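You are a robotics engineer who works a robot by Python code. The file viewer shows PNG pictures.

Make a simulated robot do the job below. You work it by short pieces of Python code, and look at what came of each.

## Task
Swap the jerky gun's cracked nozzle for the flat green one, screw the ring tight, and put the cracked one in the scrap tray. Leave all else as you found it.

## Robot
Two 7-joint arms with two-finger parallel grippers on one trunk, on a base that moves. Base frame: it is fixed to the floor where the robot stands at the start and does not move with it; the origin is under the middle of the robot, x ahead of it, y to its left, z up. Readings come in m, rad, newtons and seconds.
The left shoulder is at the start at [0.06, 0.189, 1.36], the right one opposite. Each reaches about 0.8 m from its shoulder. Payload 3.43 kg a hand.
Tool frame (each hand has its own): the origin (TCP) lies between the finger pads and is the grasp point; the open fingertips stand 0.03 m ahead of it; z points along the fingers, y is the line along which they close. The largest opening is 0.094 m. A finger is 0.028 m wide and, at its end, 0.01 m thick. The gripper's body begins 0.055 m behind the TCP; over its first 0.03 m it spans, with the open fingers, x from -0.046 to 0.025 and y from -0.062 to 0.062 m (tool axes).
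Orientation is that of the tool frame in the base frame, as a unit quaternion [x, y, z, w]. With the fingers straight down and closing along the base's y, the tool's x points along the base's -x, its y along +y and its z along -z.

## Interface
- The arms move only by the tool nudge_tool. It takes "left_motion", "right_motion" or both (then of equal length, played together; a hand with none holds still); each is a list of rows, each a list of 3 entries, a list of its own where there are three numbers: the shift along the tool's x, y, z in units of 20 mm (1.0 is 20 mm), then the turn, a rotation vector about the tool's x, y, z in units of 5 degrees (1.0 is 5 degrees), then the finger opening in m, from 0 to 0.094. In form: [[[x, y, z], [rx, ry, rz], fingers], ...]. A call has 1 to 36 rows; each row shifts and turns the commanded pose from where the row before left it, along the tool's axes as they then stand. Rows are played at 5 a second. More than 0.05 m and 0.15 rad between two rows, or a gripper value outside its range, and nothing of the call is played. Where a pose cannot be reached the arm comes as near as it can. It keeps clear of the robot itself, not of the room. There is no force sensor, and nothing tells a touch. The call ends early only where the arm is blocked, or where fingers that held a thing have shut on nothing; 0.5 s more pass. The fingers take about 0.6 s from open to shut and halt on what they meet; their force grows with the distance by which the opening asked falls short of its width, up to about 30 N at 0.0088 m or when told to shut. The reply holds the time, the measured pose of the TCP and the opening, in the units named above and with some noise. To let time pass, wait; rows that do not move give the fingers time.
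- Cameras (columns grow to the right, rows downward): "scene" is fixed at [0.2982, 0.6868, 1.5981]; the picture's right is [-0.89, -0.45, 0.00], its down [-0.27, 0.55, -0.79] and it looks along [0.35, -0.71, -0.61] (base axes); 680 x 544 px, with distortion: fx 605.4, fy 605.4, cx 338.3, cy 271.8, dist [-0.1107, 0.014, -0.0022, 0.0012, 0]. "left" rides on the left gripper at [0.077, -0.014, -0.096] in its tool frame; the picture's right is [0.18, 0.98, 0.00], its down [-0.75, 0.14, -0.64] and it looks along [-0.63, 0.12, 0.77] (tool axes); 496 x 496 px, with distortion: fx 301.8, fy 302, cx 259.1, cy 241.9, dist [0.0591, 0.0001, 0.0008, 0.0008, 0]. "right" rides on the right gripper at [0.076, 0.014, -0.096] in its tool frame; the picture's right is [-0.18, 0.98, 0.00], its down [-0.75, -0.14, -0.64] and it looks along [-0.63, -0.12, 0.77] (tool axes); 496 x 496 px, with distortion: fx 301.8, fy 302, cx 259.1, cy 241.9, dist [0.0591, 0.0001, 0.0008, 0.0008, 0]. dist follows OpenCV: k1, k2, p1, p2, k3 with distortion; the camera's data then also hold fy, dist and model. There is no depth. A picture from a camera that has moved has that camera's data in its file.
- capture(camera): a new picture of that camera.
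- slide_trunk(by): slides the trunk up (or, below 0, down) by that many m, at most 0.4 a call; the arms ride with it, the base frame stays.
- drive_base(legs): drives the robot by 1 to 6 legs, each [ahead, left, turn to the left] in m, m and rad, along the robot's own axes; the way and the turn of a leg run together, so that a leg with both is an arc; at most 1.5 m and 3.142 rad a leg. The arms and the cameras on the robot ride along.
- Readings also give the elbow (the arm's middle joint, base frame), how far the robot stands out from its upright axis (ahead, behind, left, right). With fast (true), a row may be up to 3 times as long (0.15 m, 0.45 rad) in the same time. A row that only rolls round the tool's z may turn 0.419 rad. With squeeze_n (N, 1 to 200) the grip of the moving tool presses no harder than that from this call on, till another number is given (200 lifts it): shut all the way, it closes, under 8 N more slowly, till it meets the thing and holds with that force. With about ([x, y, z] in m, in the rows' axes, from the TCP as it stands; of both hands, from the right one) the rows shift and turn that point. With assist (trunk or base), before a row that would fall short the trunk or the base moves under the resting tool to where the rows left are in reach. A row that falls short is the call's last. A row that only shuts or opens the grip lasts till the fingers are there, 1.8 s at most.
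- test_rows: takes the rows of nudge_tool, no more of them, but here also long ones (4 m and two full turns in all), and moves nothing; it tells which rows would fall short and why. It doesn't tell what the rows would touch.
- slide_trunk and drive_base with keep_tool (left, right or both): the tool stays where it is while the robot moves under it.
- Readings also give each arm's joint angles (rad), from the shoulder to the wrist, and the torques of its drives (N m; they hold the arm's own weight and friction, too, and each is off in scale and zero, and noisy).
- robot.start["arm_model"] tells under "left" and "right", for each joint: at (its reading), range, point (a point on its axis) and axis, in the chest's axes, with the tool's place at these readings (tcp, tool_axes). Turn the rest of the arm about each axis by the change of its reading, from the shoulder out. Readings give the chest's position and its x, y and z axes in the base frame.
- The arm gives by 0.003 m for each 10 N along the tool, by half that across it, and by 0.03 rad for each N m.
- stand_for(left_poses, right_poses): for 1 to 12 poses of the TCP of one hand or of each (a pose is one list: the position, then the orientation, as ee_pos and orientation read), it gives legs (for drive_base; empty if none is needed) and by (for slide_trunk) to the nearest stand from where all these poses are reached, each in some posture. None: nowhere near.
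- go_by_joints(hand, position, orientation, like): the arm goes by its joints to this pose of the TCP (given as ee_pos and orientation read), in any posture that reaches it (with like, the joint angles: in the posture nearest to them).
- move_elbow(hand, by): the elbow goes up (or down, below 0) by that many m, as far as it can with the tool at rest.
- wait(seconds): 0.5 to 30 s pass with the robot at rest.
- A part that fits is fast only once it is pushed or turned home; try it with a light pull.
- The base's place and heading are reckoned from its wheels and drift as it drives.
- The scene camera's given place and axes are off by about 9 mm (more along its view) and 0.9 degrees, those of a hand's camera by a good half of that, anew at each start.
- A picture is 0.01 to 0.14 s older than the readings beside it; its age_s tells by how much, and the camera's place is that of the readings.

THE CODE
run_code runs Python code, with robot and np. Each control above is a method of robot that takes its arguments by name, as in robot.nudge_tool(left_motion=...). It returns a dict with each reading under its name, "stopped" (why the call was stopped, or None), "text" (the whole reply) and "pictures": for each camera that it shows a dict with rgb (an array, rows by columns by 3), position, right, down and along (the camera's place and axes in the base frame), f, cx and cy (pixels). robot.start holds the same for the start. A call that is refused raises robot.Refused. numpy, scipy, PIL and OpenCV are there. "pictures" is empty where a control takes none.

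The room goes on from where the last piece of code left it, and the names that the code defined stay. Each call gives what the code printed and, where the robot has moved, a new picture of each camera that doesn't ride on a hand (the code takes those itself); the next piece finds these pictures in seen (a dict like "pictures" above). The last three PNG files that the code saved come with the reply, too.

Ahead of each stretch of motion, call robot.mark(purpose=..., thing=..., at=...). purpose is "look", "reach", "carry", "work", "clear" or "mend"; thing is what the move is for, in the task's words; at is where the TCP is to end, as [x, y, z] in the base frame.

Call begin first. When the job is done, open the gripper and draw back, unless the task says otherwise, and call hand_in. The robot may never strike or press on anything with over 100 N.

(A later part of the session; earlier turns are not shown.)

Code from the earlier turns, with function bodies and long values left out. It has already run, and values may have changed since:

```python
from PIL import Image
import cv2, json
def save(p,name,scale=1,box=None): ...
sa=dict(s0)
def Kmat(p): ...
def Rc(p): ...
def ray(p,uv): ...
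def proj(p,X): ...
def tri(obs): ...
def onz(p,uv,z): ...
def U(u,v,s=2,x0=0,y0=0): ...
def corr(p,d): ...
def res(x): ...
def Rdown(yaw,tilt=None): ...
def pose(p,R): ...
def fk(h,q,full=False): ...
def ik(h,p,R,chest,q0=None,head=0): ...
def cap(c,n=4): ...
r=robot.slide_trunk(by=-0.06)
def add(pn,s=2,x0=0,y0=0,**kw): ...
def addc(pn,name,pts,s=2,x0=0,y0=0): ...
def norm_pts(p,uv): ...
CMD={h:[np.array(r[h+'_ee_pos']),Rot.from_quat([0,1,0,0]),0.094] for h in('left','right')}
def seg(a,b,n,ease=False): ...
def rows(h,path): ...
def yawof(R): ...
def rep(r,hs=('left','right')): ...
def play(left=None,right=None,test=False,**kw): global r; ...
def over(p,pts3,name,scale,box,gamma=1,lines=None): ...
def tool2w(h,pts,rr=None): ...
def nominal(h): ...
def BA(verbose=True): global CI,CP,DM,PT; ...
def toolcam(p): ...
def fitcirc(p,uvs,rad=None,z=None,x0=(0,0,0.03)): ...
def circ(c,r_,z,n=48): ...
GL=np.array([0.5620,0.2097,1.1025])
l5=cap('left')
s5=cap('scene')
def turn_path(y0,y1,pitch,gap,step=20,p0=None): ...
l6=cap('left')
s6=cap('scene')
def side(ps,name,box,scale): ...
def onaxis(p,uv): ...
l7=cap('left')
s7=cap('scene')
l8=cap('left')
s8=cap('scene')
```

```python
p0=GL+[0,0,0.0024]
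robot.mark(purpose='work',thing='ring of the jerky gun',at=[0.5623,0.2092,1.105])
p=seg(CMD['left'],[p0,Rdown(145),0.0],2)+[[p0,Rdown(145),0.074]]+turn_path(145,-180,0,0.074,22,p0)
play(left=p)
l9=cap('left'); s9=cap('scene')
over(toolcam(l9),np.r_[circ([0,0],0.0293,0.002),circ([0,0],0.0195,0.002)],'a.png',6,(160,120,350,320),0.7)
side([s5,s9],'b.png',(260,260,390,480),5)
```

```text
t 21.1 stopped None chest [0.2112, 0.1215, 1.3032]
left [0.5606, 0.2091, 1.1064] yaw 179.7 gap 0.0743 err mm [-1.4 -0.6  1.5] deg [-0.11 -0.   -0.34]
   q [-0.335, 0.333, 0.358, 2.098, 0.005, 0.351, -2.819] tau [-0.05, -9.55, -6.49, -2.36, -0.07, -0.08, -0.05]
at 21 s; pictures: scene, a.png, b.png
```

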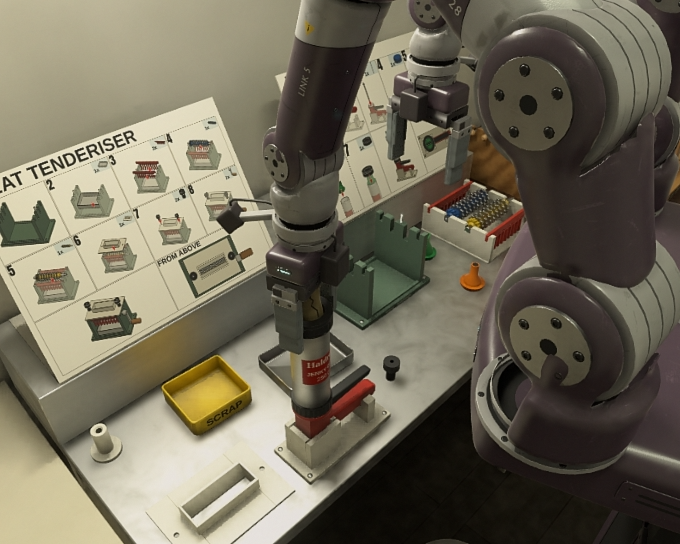

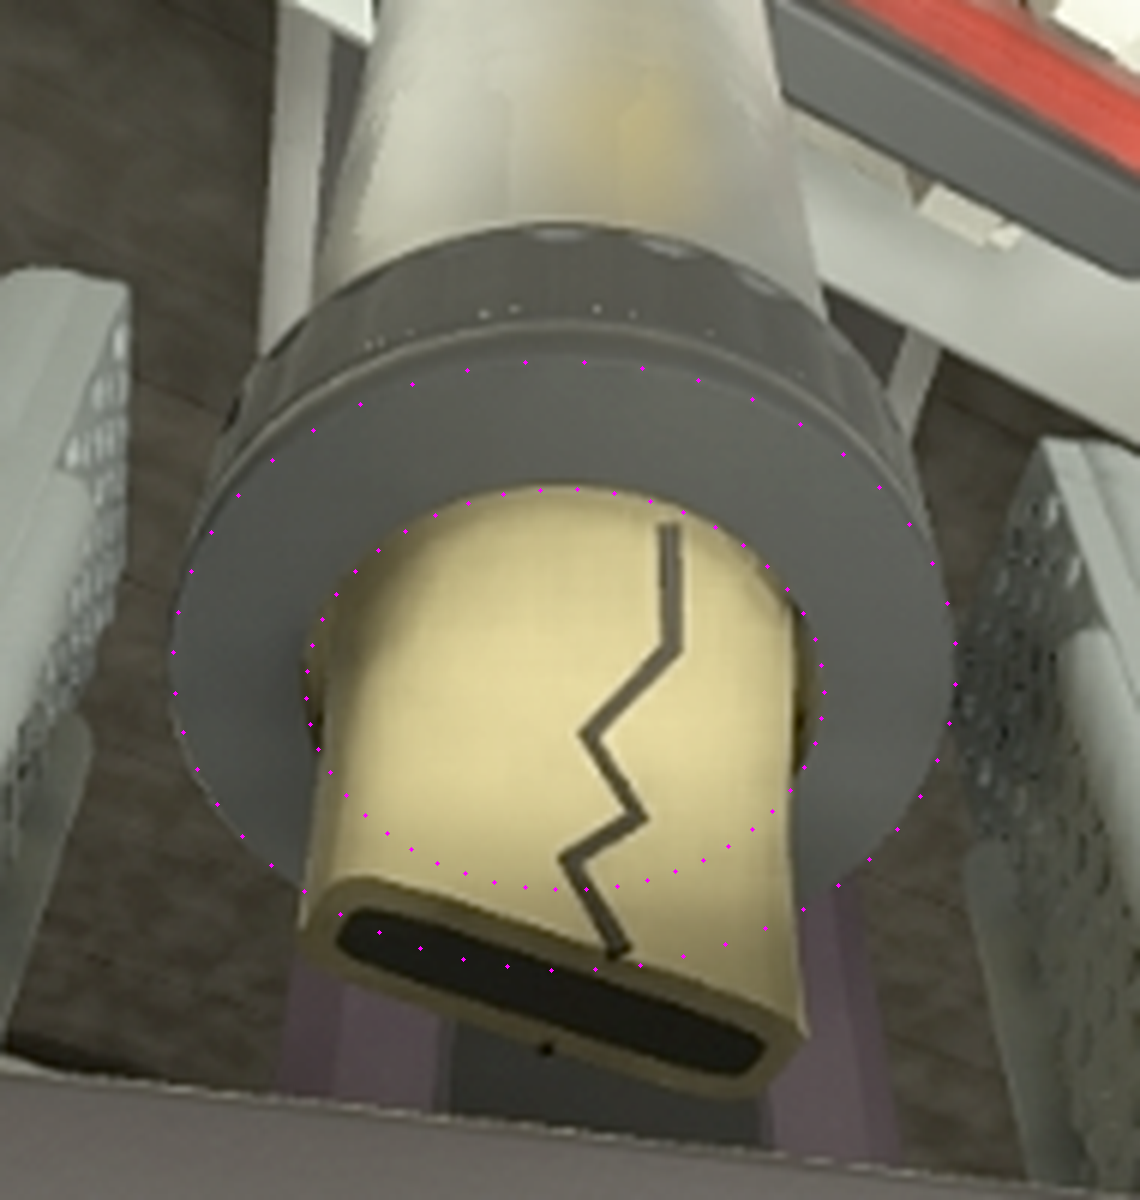

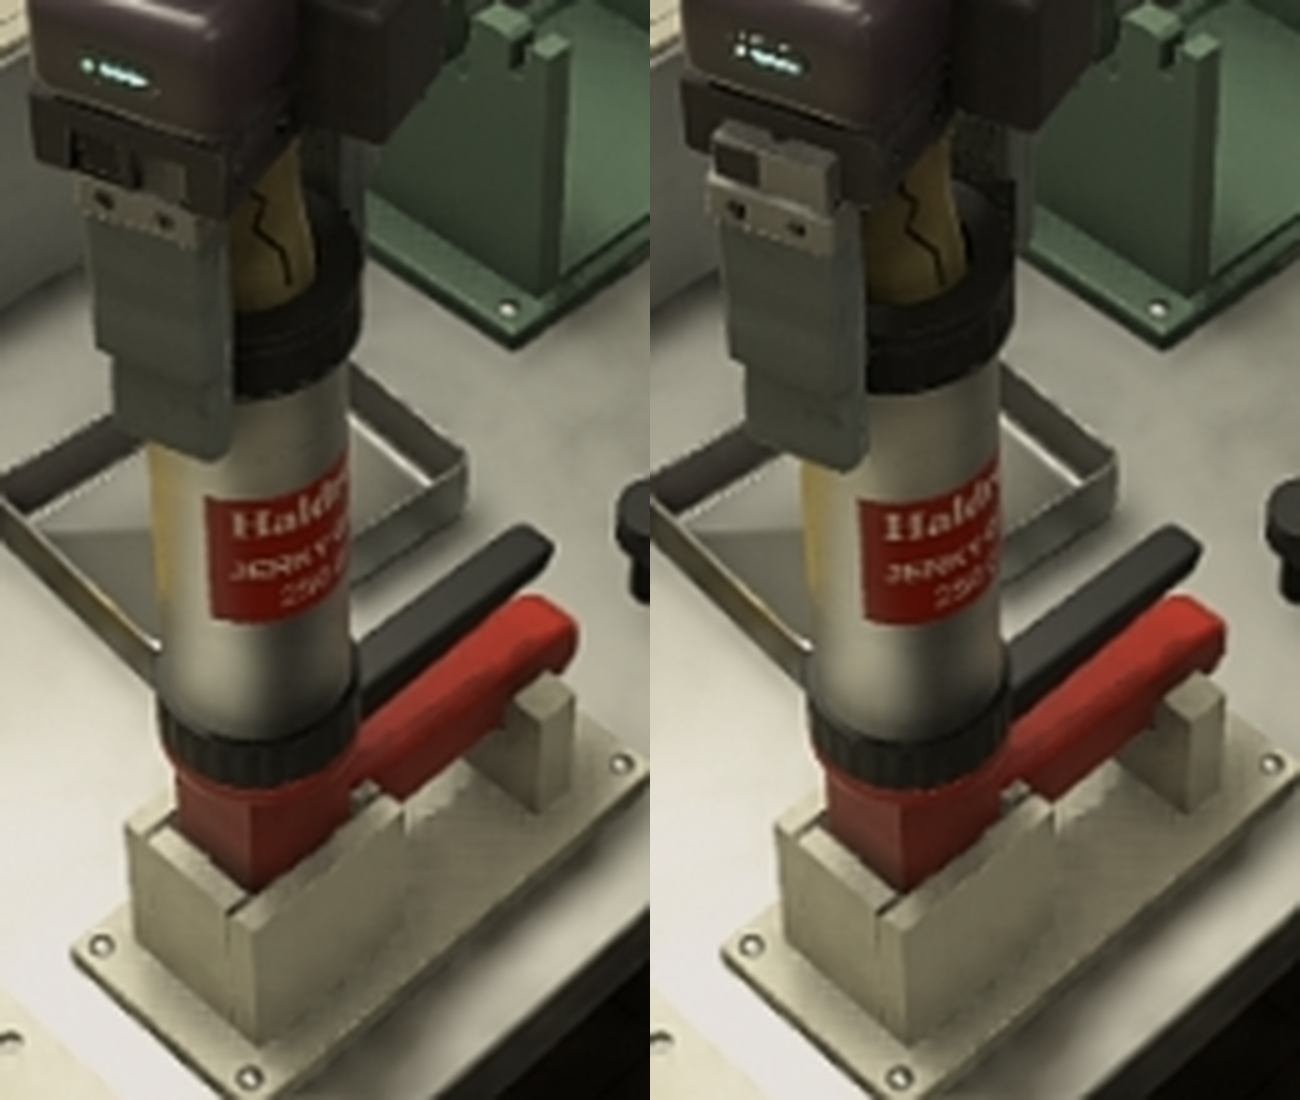

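```python
print(onaxis(l9,U(549,992,6,160,120)))
robot.mark(purpose='work',thing='ring of the jerky gun',at=[0.5623,0.2092,1.111])
p0=CMD['left'][0]
play(left=[[p0,Rdown(-180),0.0]]+turn_path(-180,145,0.0055,0.0,20,p0))
l10=cap('left'); s10=cap('scene')
over(toolcam(l10),np.r_[circ([0,0],0.0293,0.002),circ([0,0],0.0195,0.002)],'a.png',6,(160,120,350,320),0.7)
side([s9,s10],'b.png',(260,260,390,480),5)
def shift(a,b,box):
    A=cv2.cvtColor(a['rgb'],cv2.COLOR_RGB2GRAY).astype(np.float32);B=cv2.cvtColor(b['rgb'],cv2.COLOR_RGB2GRAY).astype(np.float32)
    W=np.array([[1,0,box[0]],[0,1,box[1]]],np.float32)
    c,W=cv2.findTransformECC(A[box[1]:box[3],box[0]:box[2]],B,W,cv2.MOTION_TRANSLATION,(3,100,1e-6),None,3)
    return np.round(W[:,2]-box[:2],2),round(c,3)
LB=(298,355,330,388)
for s in (s5,s6,s7,s8,s9,s10): print(shift(sa,s,LB))
```

```text
[ 0.     -0.0007 -0.0265]
t 25.3 stopped None chest [0.2116, 0.1217, 1.3032]
left [0.5624, 0.2084, 1.1088] yaw 144.8 gap 0.0582 err mm [ 0.4 -1.3 -1.1] deg [-0.15  0.29 -0.17]
   q [-0.335, 0.298, 0.407, 2.058, 0.005, 0.384, 2.859] tau [-0.45, -10.62, -7.8, -2.81, -0.11, -0.05, -0.06]
(array([-0.25, -0.04]), 0.992)
(array([0.66, 0.23]), 0.985)
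(array([ 0.11, -0.05]), 0.989)
(array([ 0.34, -1.63]), 0.988)
(array([0.32, 0.31]), 0.985)
(array([ 0.06, -0.66]), 0.988)
at 25 s; pictures: scene, a.png, b.png
```

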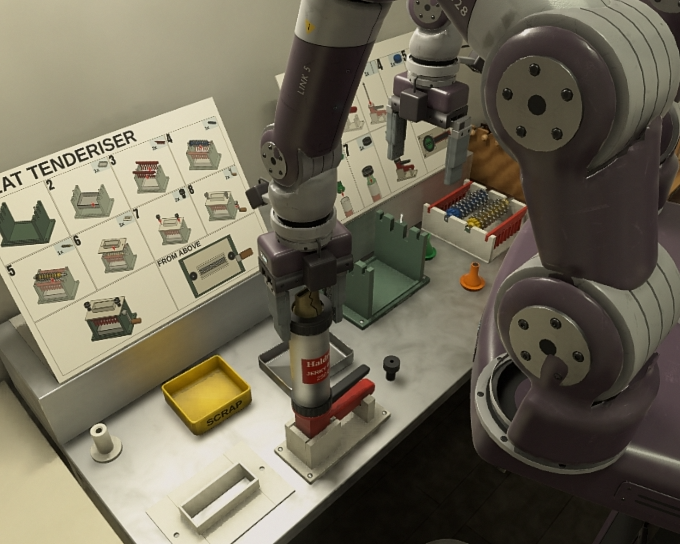

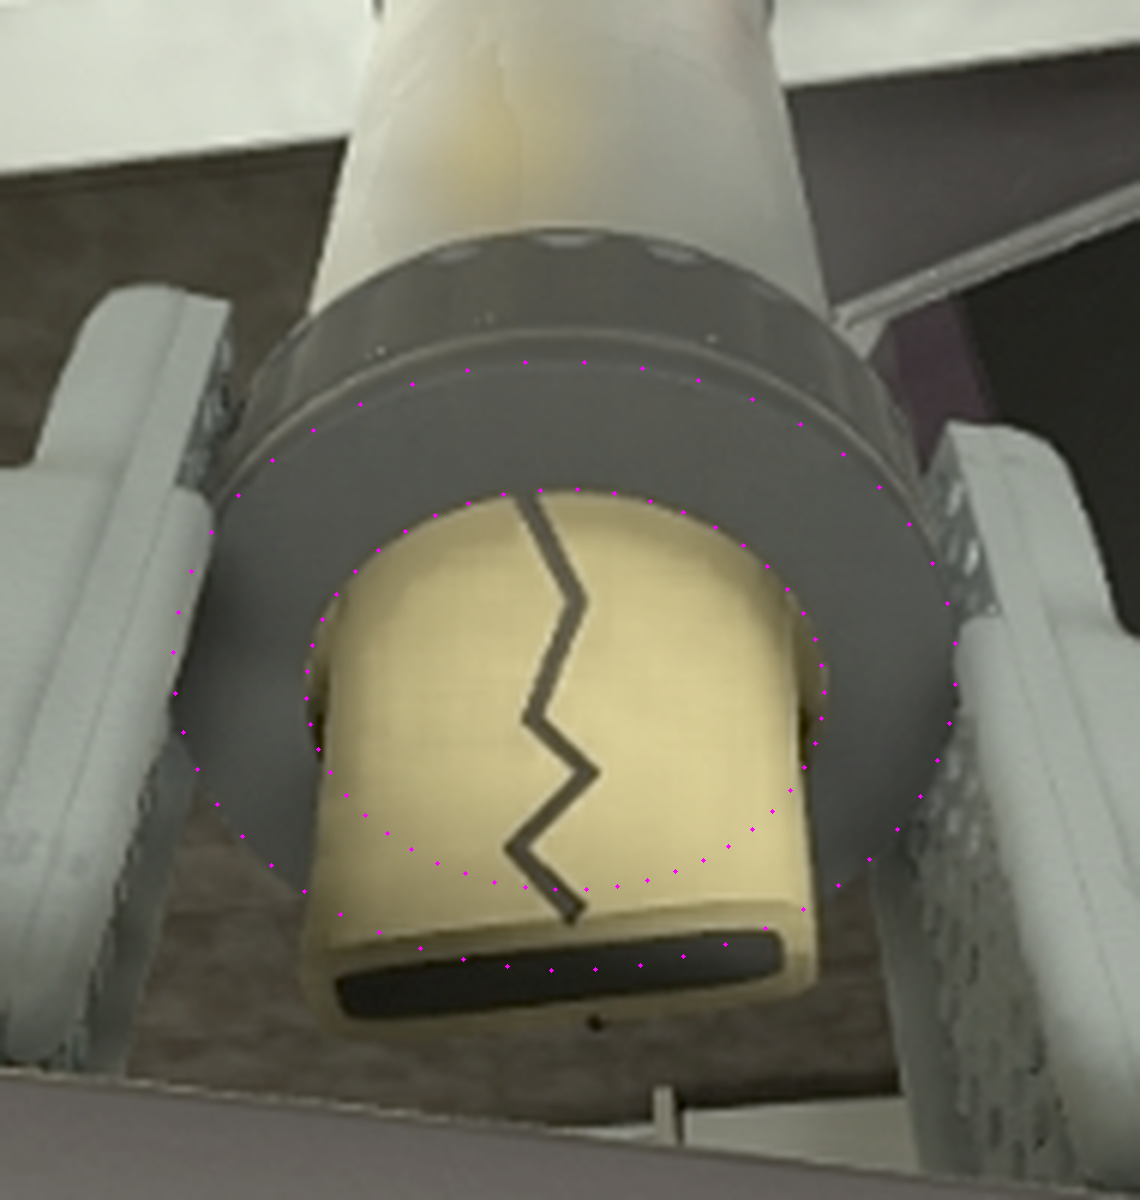

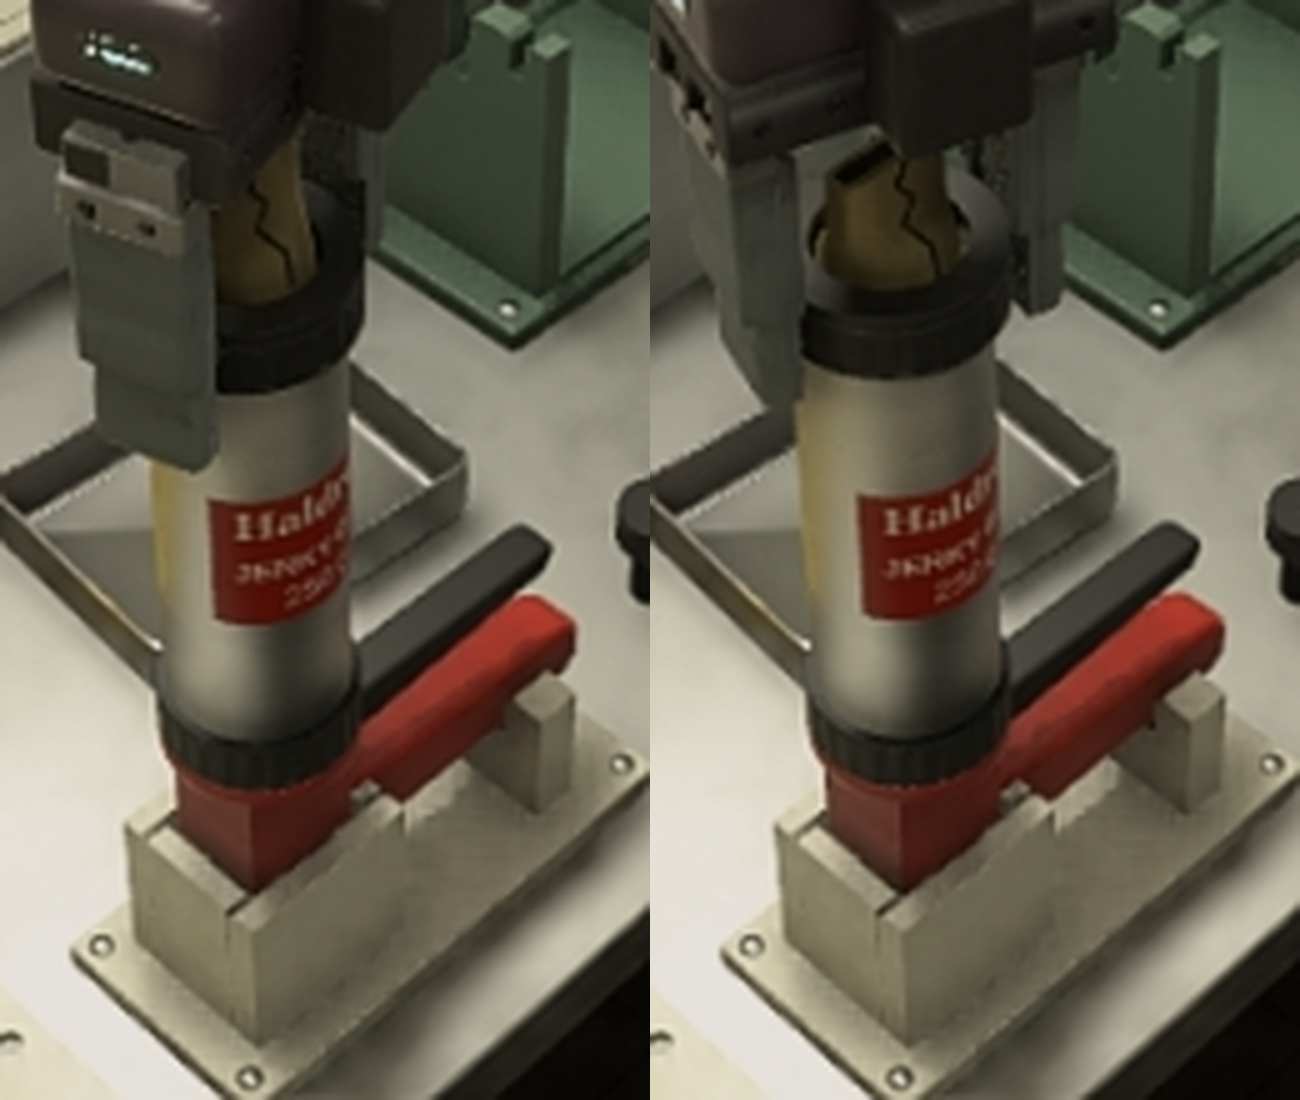

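```python
print(onaxis(l10,U(560,974,6,160,120)))
p0=GL+[0,0,0.0051]
robot.mark(purpose='work',thing='ring of the jerky gun',at=[0.5623,0.2092,1.113])
p=[[p0,Rdown(145),0.0],[p0,Rdown(145),0.074]]+turn_path(145,-180,0,0.074,22,p0)+[[p0,Rdown(-180),0.0]]+turn_path(-180,145,0.0055,0.0,20,p0)
print(len(p))
play(left=p)
l11=cap('left'); s11=cap('scene')
over(toolcam(l11),np.r_[circ([0,0],0.0293,0.002),circ([0,0],0.0195,0.002)],'a.png',6,(160,120,350,320),0.7)
side([s10,s11],'b.png',(260,260,390,480),5)
print(shift(sa,s11,LB))
```

```text
[ 0.     -0.     -0.0249]
35
t 33.6 stopped None chest [0.2114, 0.1224, 1.3037]
left [0.5613, 0.2096, 1.112] yaw 145.1 gap 0.0585 err mm [-0.7 -0.1 -0.6] deg [0.29 0.15 0.09]
   q [-0.339, 0.279, 0.428, 2.049, -0.005, 0.389, 2.876] tau [-0.57, -10.63, -7.9, -3.06, -0.11, -0.14, -0.08]
(array([ 0.23, -0.99]), 0.989)
at 34 s; pictures: scene, a.png, b.png
```

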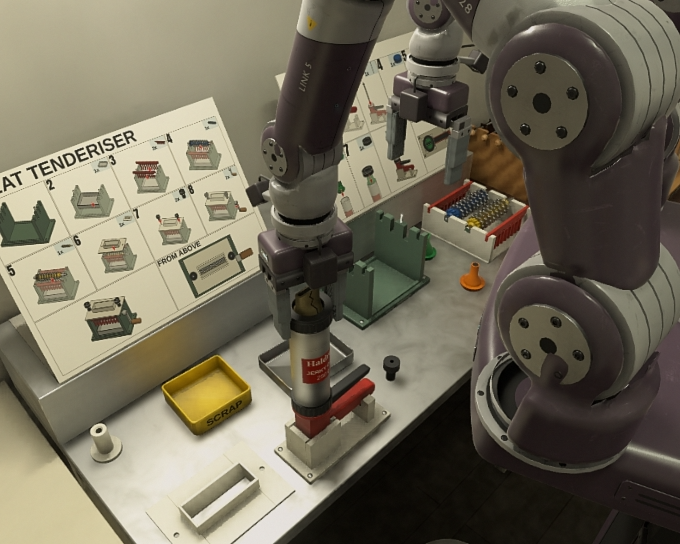

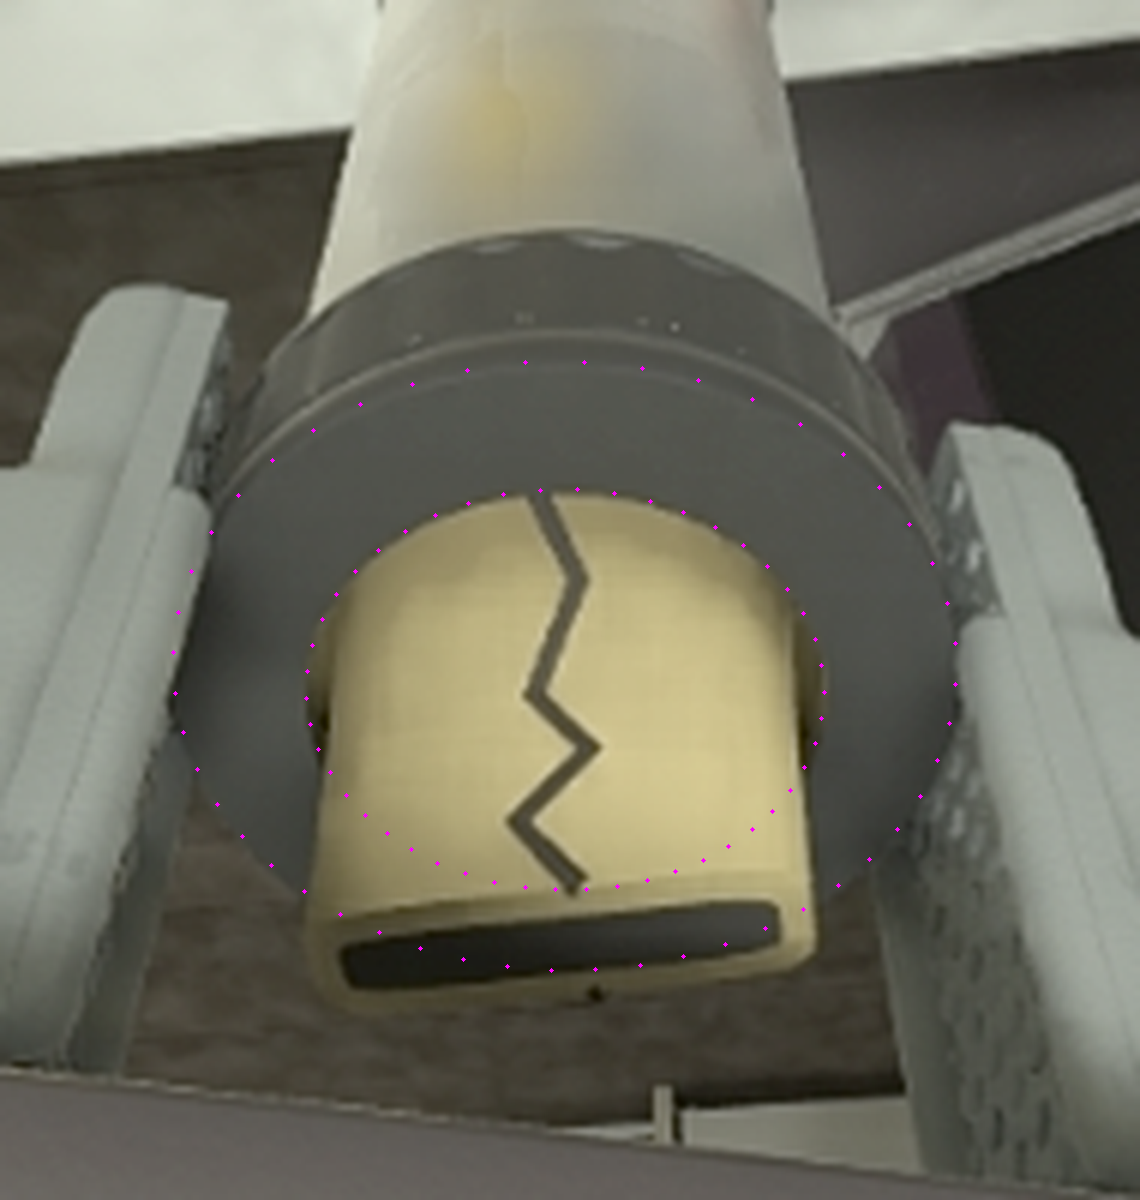

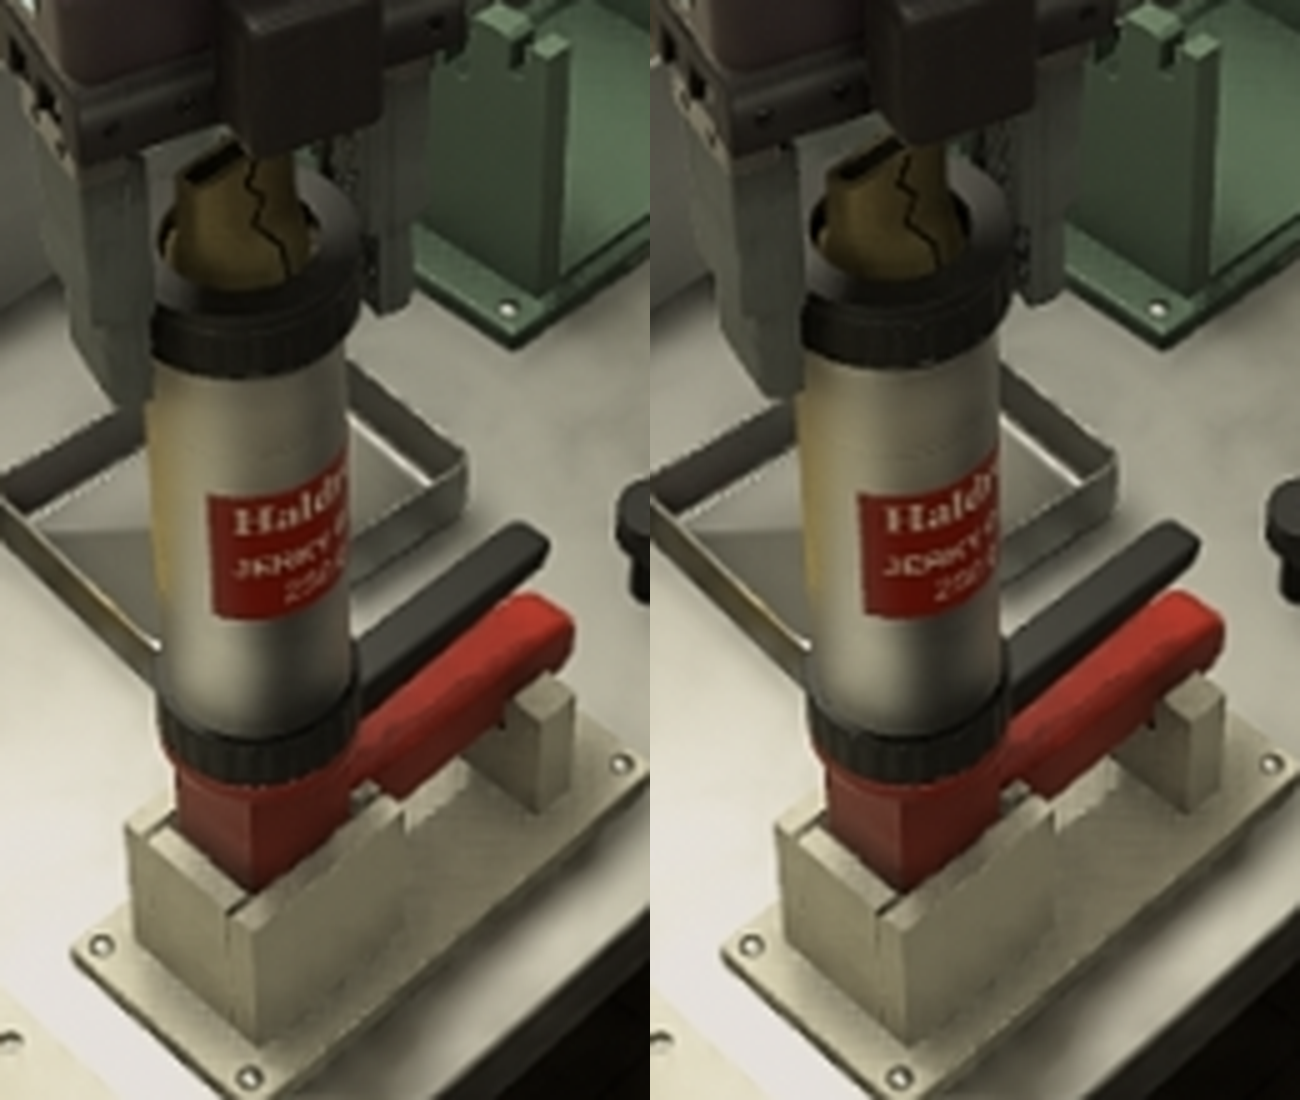

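```python
print(onaxis(l11,U(560,945,6,160,120)))
p0=GL+[0,0,0.0077]
robot.mark(purpose='work',thing='ring of the jerky gun',at=[0.5623,0.2092,1.115])
p=[[p0,Rdown(145),0.0],[p0,Rdown(145),0.074]]+turn_path(145,-180,0,0.074,22,p0)+[[p0,Rdown(-180),0.0]]+turn_path(-180,145,0.005,0.0,20,p0)
play(left=p)
l12=cap('left'); s12=cap('scene')
over(toolcam(l12),np.r_[circ([0,0],0.0293,0.002),circ([0,0],0.0195,0.002)],'a.png',6,(160,120,350,320),0.7)
side([s11,s12],'b.png',(260,260,390,480),5)
print(shift(sa,s12,LB))
```

```text
[ 0.     -0.0001 -0.0223]
t 41.7 stopped None chest [0.2118, 0.1214, 1.3051]
left [0.5611, 0.2089, 1.1164] yaw 145.2 gap 0.058 err mm [-0.9 -0.8  1.7] deg [0.14 0.07 0.2 ]
   q [-0.337, 0.267, 0.433, 2.046, 0.0, 0.398, 2.871] tau [-0.83, -9.43, -7.05, -2.63, -0.13, -0.03, -0.1]
(array([0.33, 0.25]), 0.985)
at 42 s; pictures: scene, a.png, b.png
```

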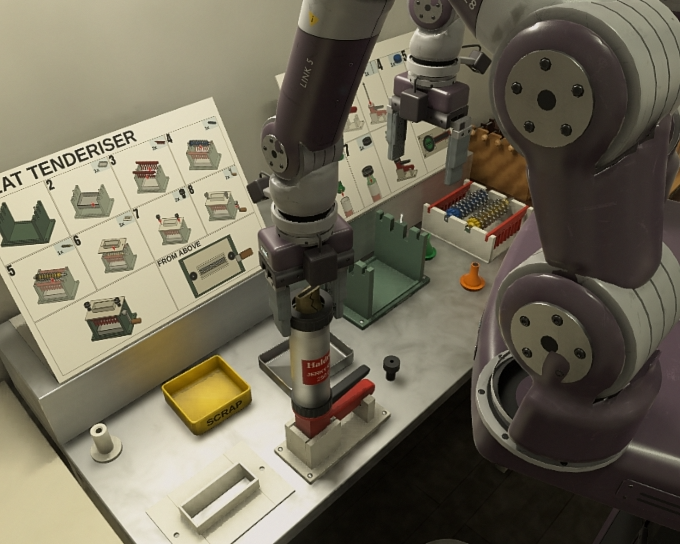

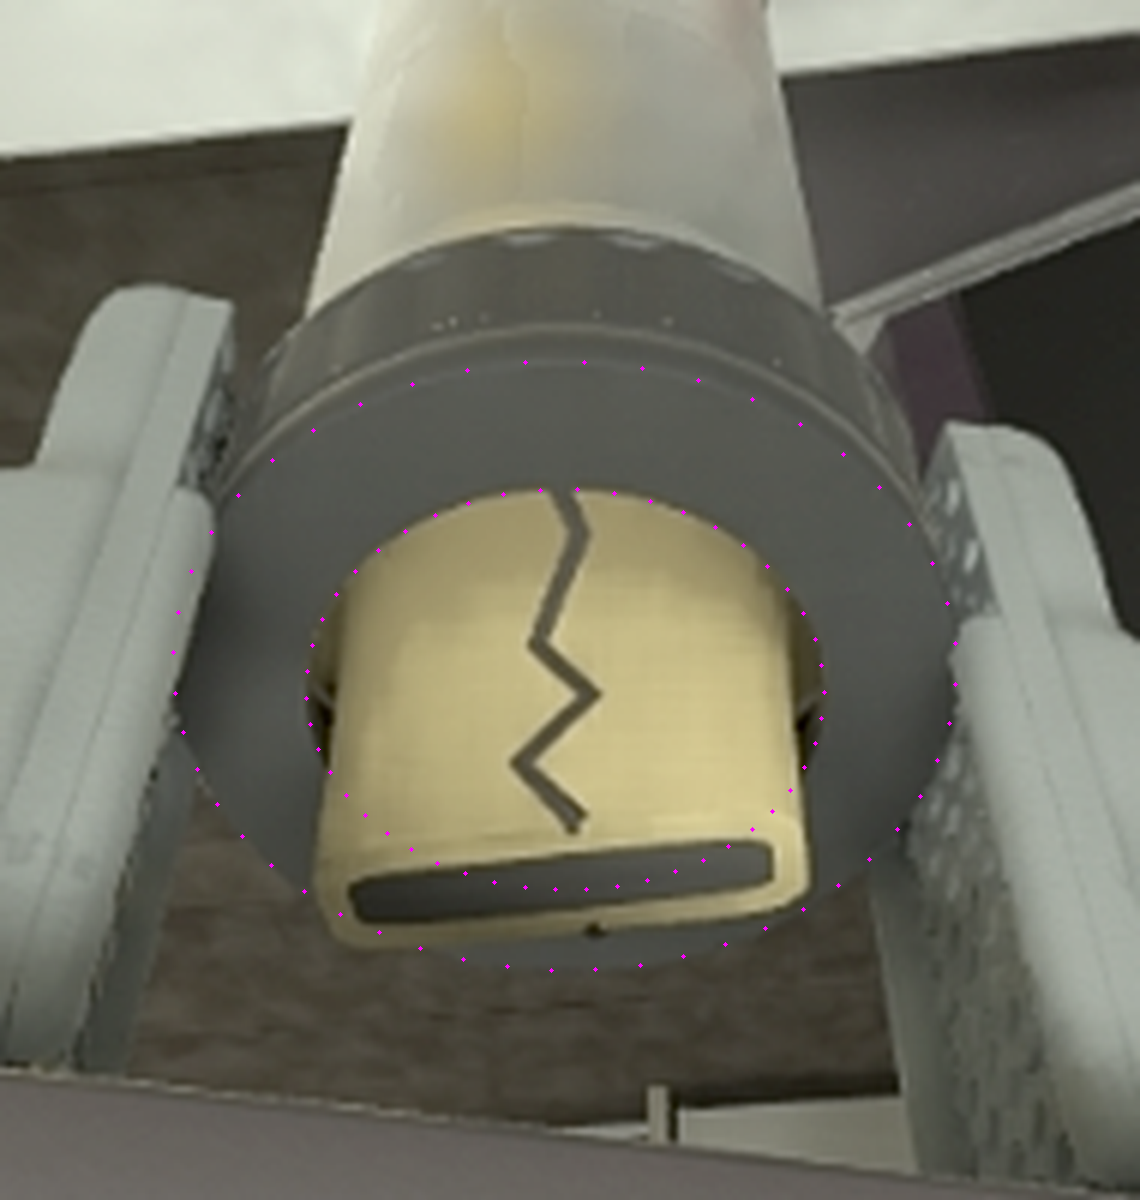

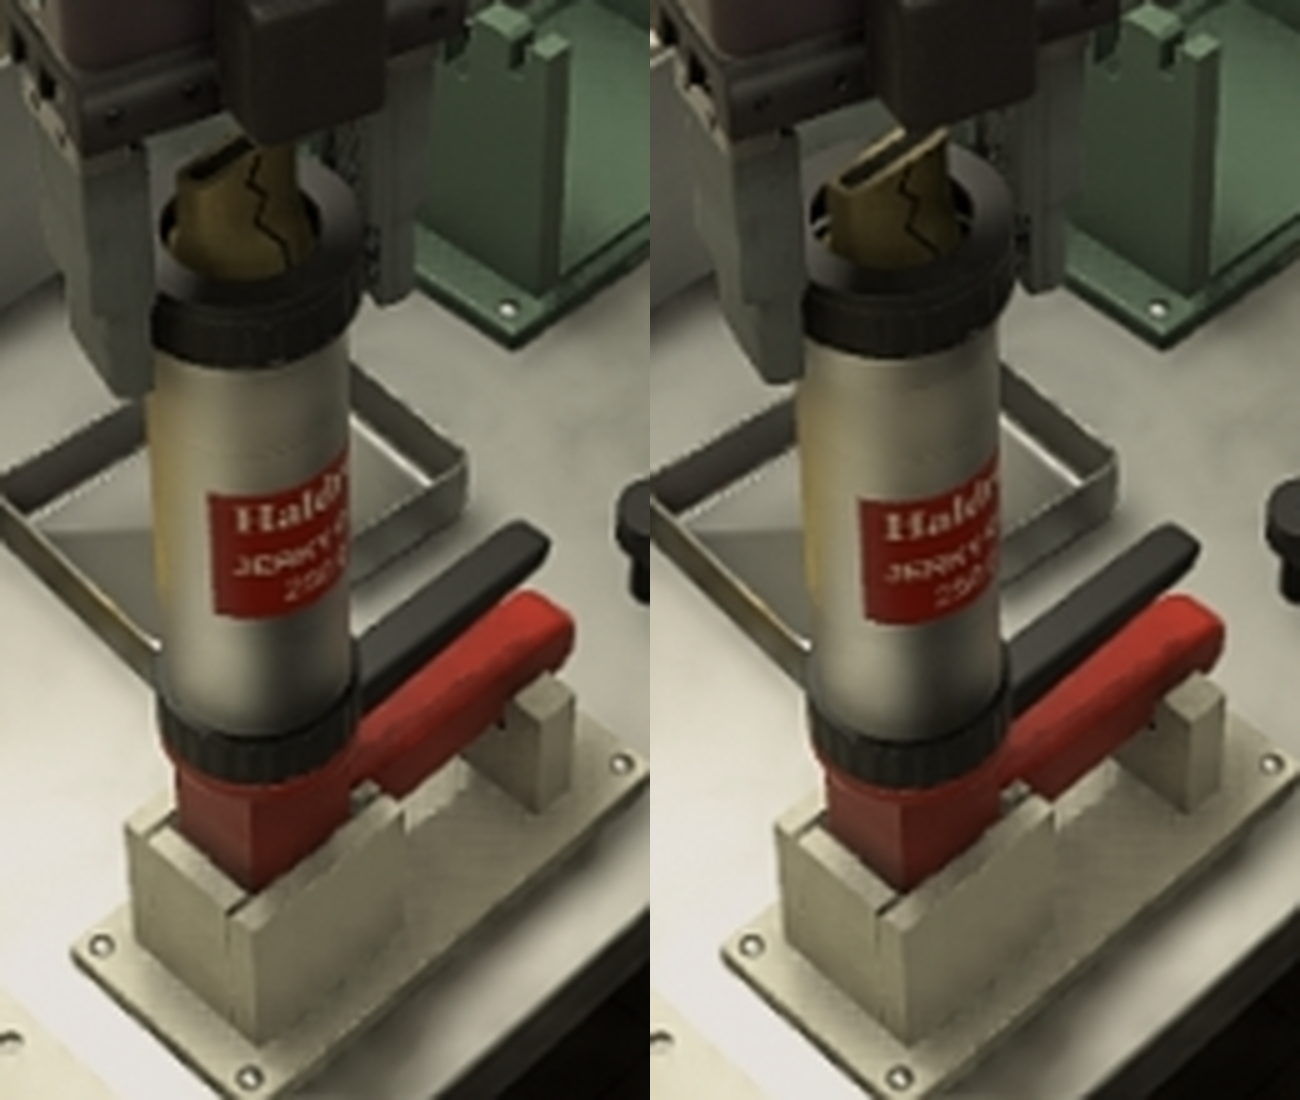

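```python
print(onaxis(l12,U(562,882,6,160,120)),CMD['left'][0])
robot.mark(purpose='carry',thing='ring of the jerky gun',at=[0.5623,0.2092,1.175])
play(left=seg(CMD['left'],[[GL[0],GL[1],1.175],Rdown(145),0.0],7,True))
l13=cap('left'); s13=cap('scene'); r_13=r
over(toolcam(l13),np.r_[circ([0,0],0.0293,0.002),circ([0,0],0.0195,0.002)],'a.png',5,(160,50,350,320),0.7)
side([sa,s13],'b.png',(270,260,350,400),8)
print(shift(sa,s13,LB))
```

```text
[ 0.     -0.     -0.0165] [0.562  0.2097 1.1147]
t 43.5 stopped None chest [0.2115, 0.1214, 1.3051]
left [0.5619, 0.2095, 1.1775] yaw 145.0 gap 0.058 err mm [-0.1 -0.2  2.5] deg [ 0.14  0.07 -0.02]
   q [-0.333, 0.143, 0.34, 2.065, 0.0, 0.595, 2.862] tau [-0.38, -7.64, -7.07, -3.52, -0.15, -0.01, -0.03]
(array([0.34, 0.24]), 0.985)
at 44 s; pictures: scene, a.png, b.png
```

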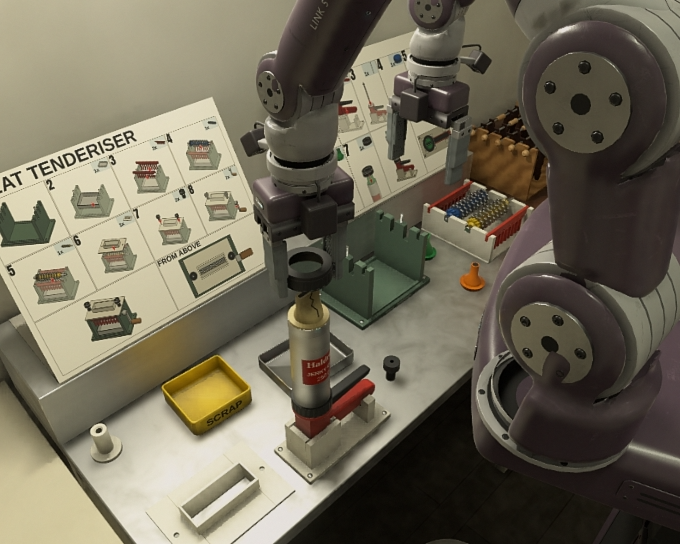

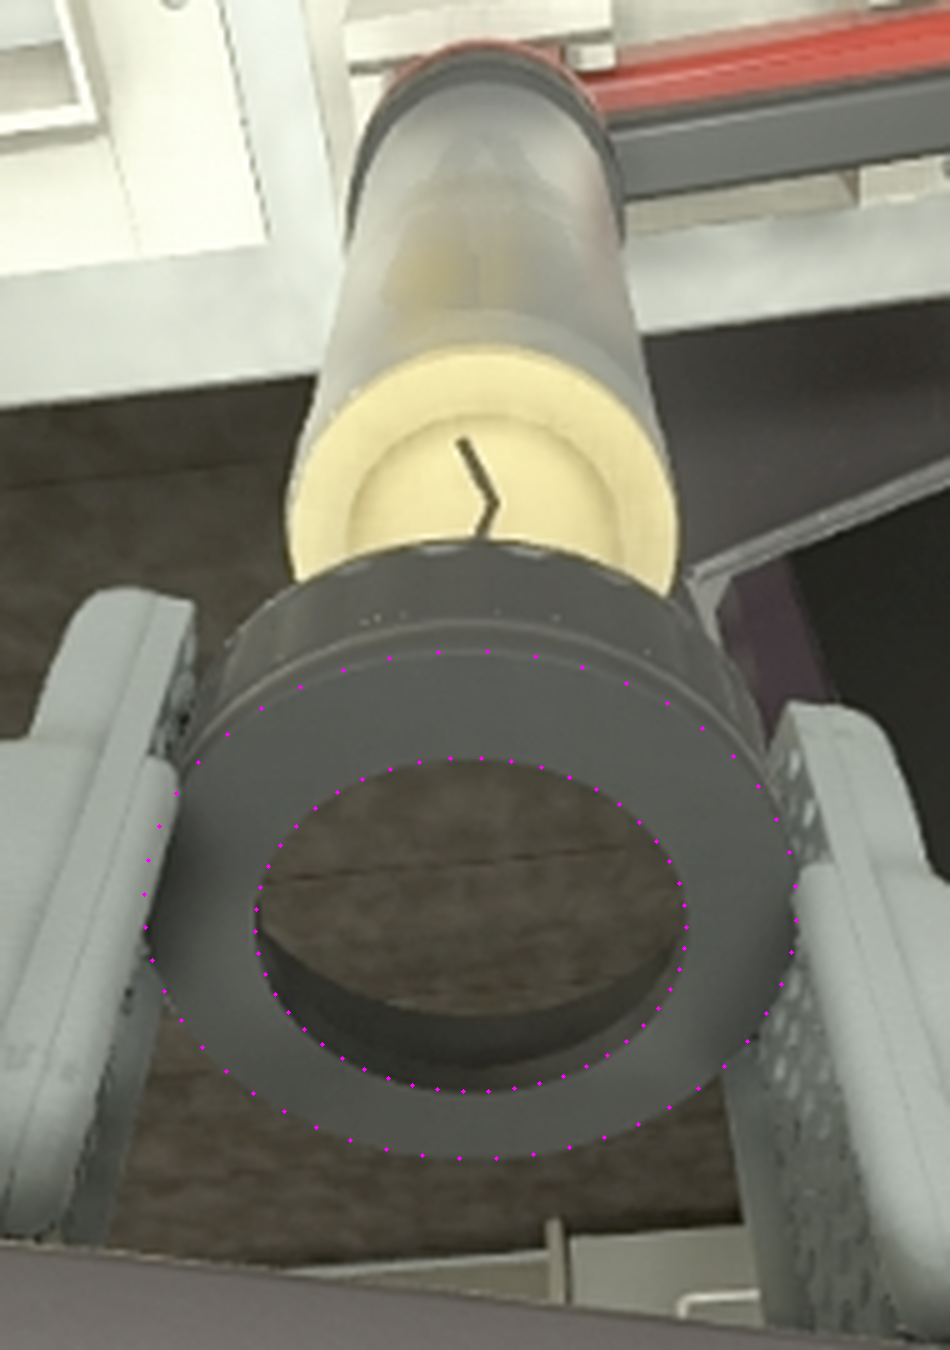

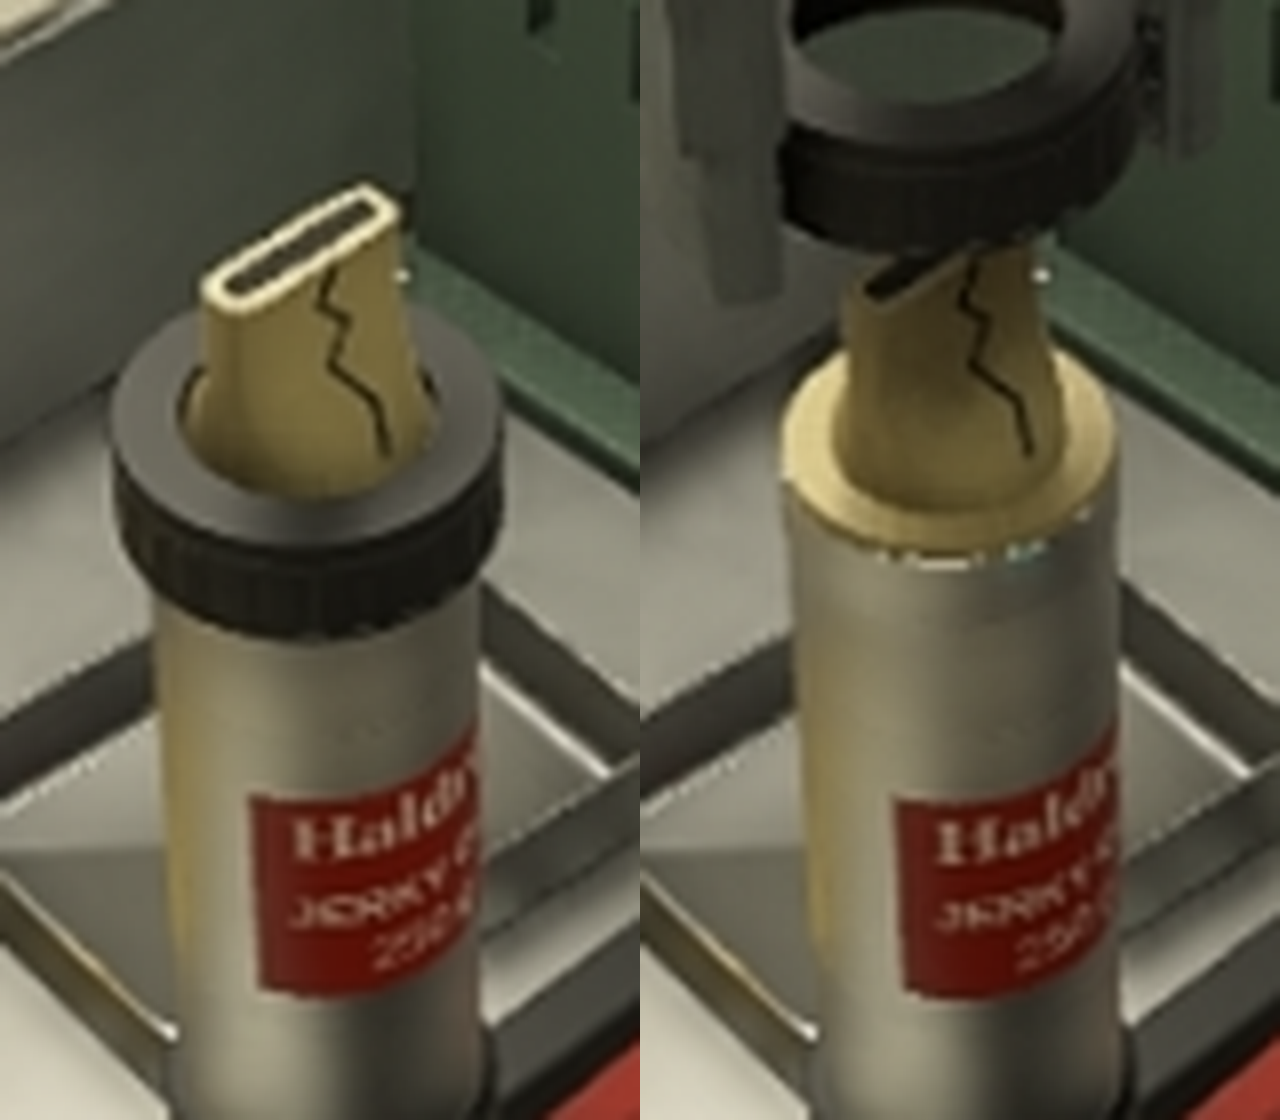

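```python
robot.mark(purpose='reach',thing='cracked nozzle',at=[0.5625,0.2095,1.185])
pl=seg(CMD['left'],[[0.61,0.47,1.175],Rdown(145),0.0],9,True); pl+= [pl[-1]]*2
pr=seg(CMD['right'],[[0.5625,0.2095,1.185],Rdown(72),0.04],11,True)
print([round(np.linalg.norm(a[0]-b[0]),3) for a,b in zip(pl,pr)])
play(left=pl,right=pr)
r14=cap('right'); s14=cap('scene'); r_14=r
save(r14,'r.png',2); save(r14,'a.png',7,(180,110,330,280))
```

```text
[np.float64(0.294), np.float64(0.299), np.float64(0.304), np.float64(0.309), np.float64(0.313), np.float64(0.316), np.float64(0.315), np.float64(0.312), np.float64(0.304), np.float64(0.282), np.float64(0.265)]
t 46.9 stopped None chest [0.2133, 0.1233, 1.305]
left [0.6103, 0.4703, 1.177] yaw 145.0 gap 0.058 err mm [0.3 0.3 2. ] deg [ 0.07  0.22 -0.02]
   q [0.436, 0.323, 0.293, 1.819, -0.002, 0.707, 2.094] tau [-0.7, -10.69, -7.59, -3.63, -0.04, -0.1, -0.04]
right [0.5633, 0.2089, 1.1852] yaw 72.2 gap 0.0399 err mm [ 0.8 -0.6  0.2] deg [0.03 0.16 0.18]
   q [-0.756, 0.354, 0.326, 1.667, 0.002, 0.791, -0.503] tau [-0.91, -10.87, -8.32, -3.85, 0.03, -0.06, 0.04]
at 47 s; pictures: scene, r.png, a.png
```

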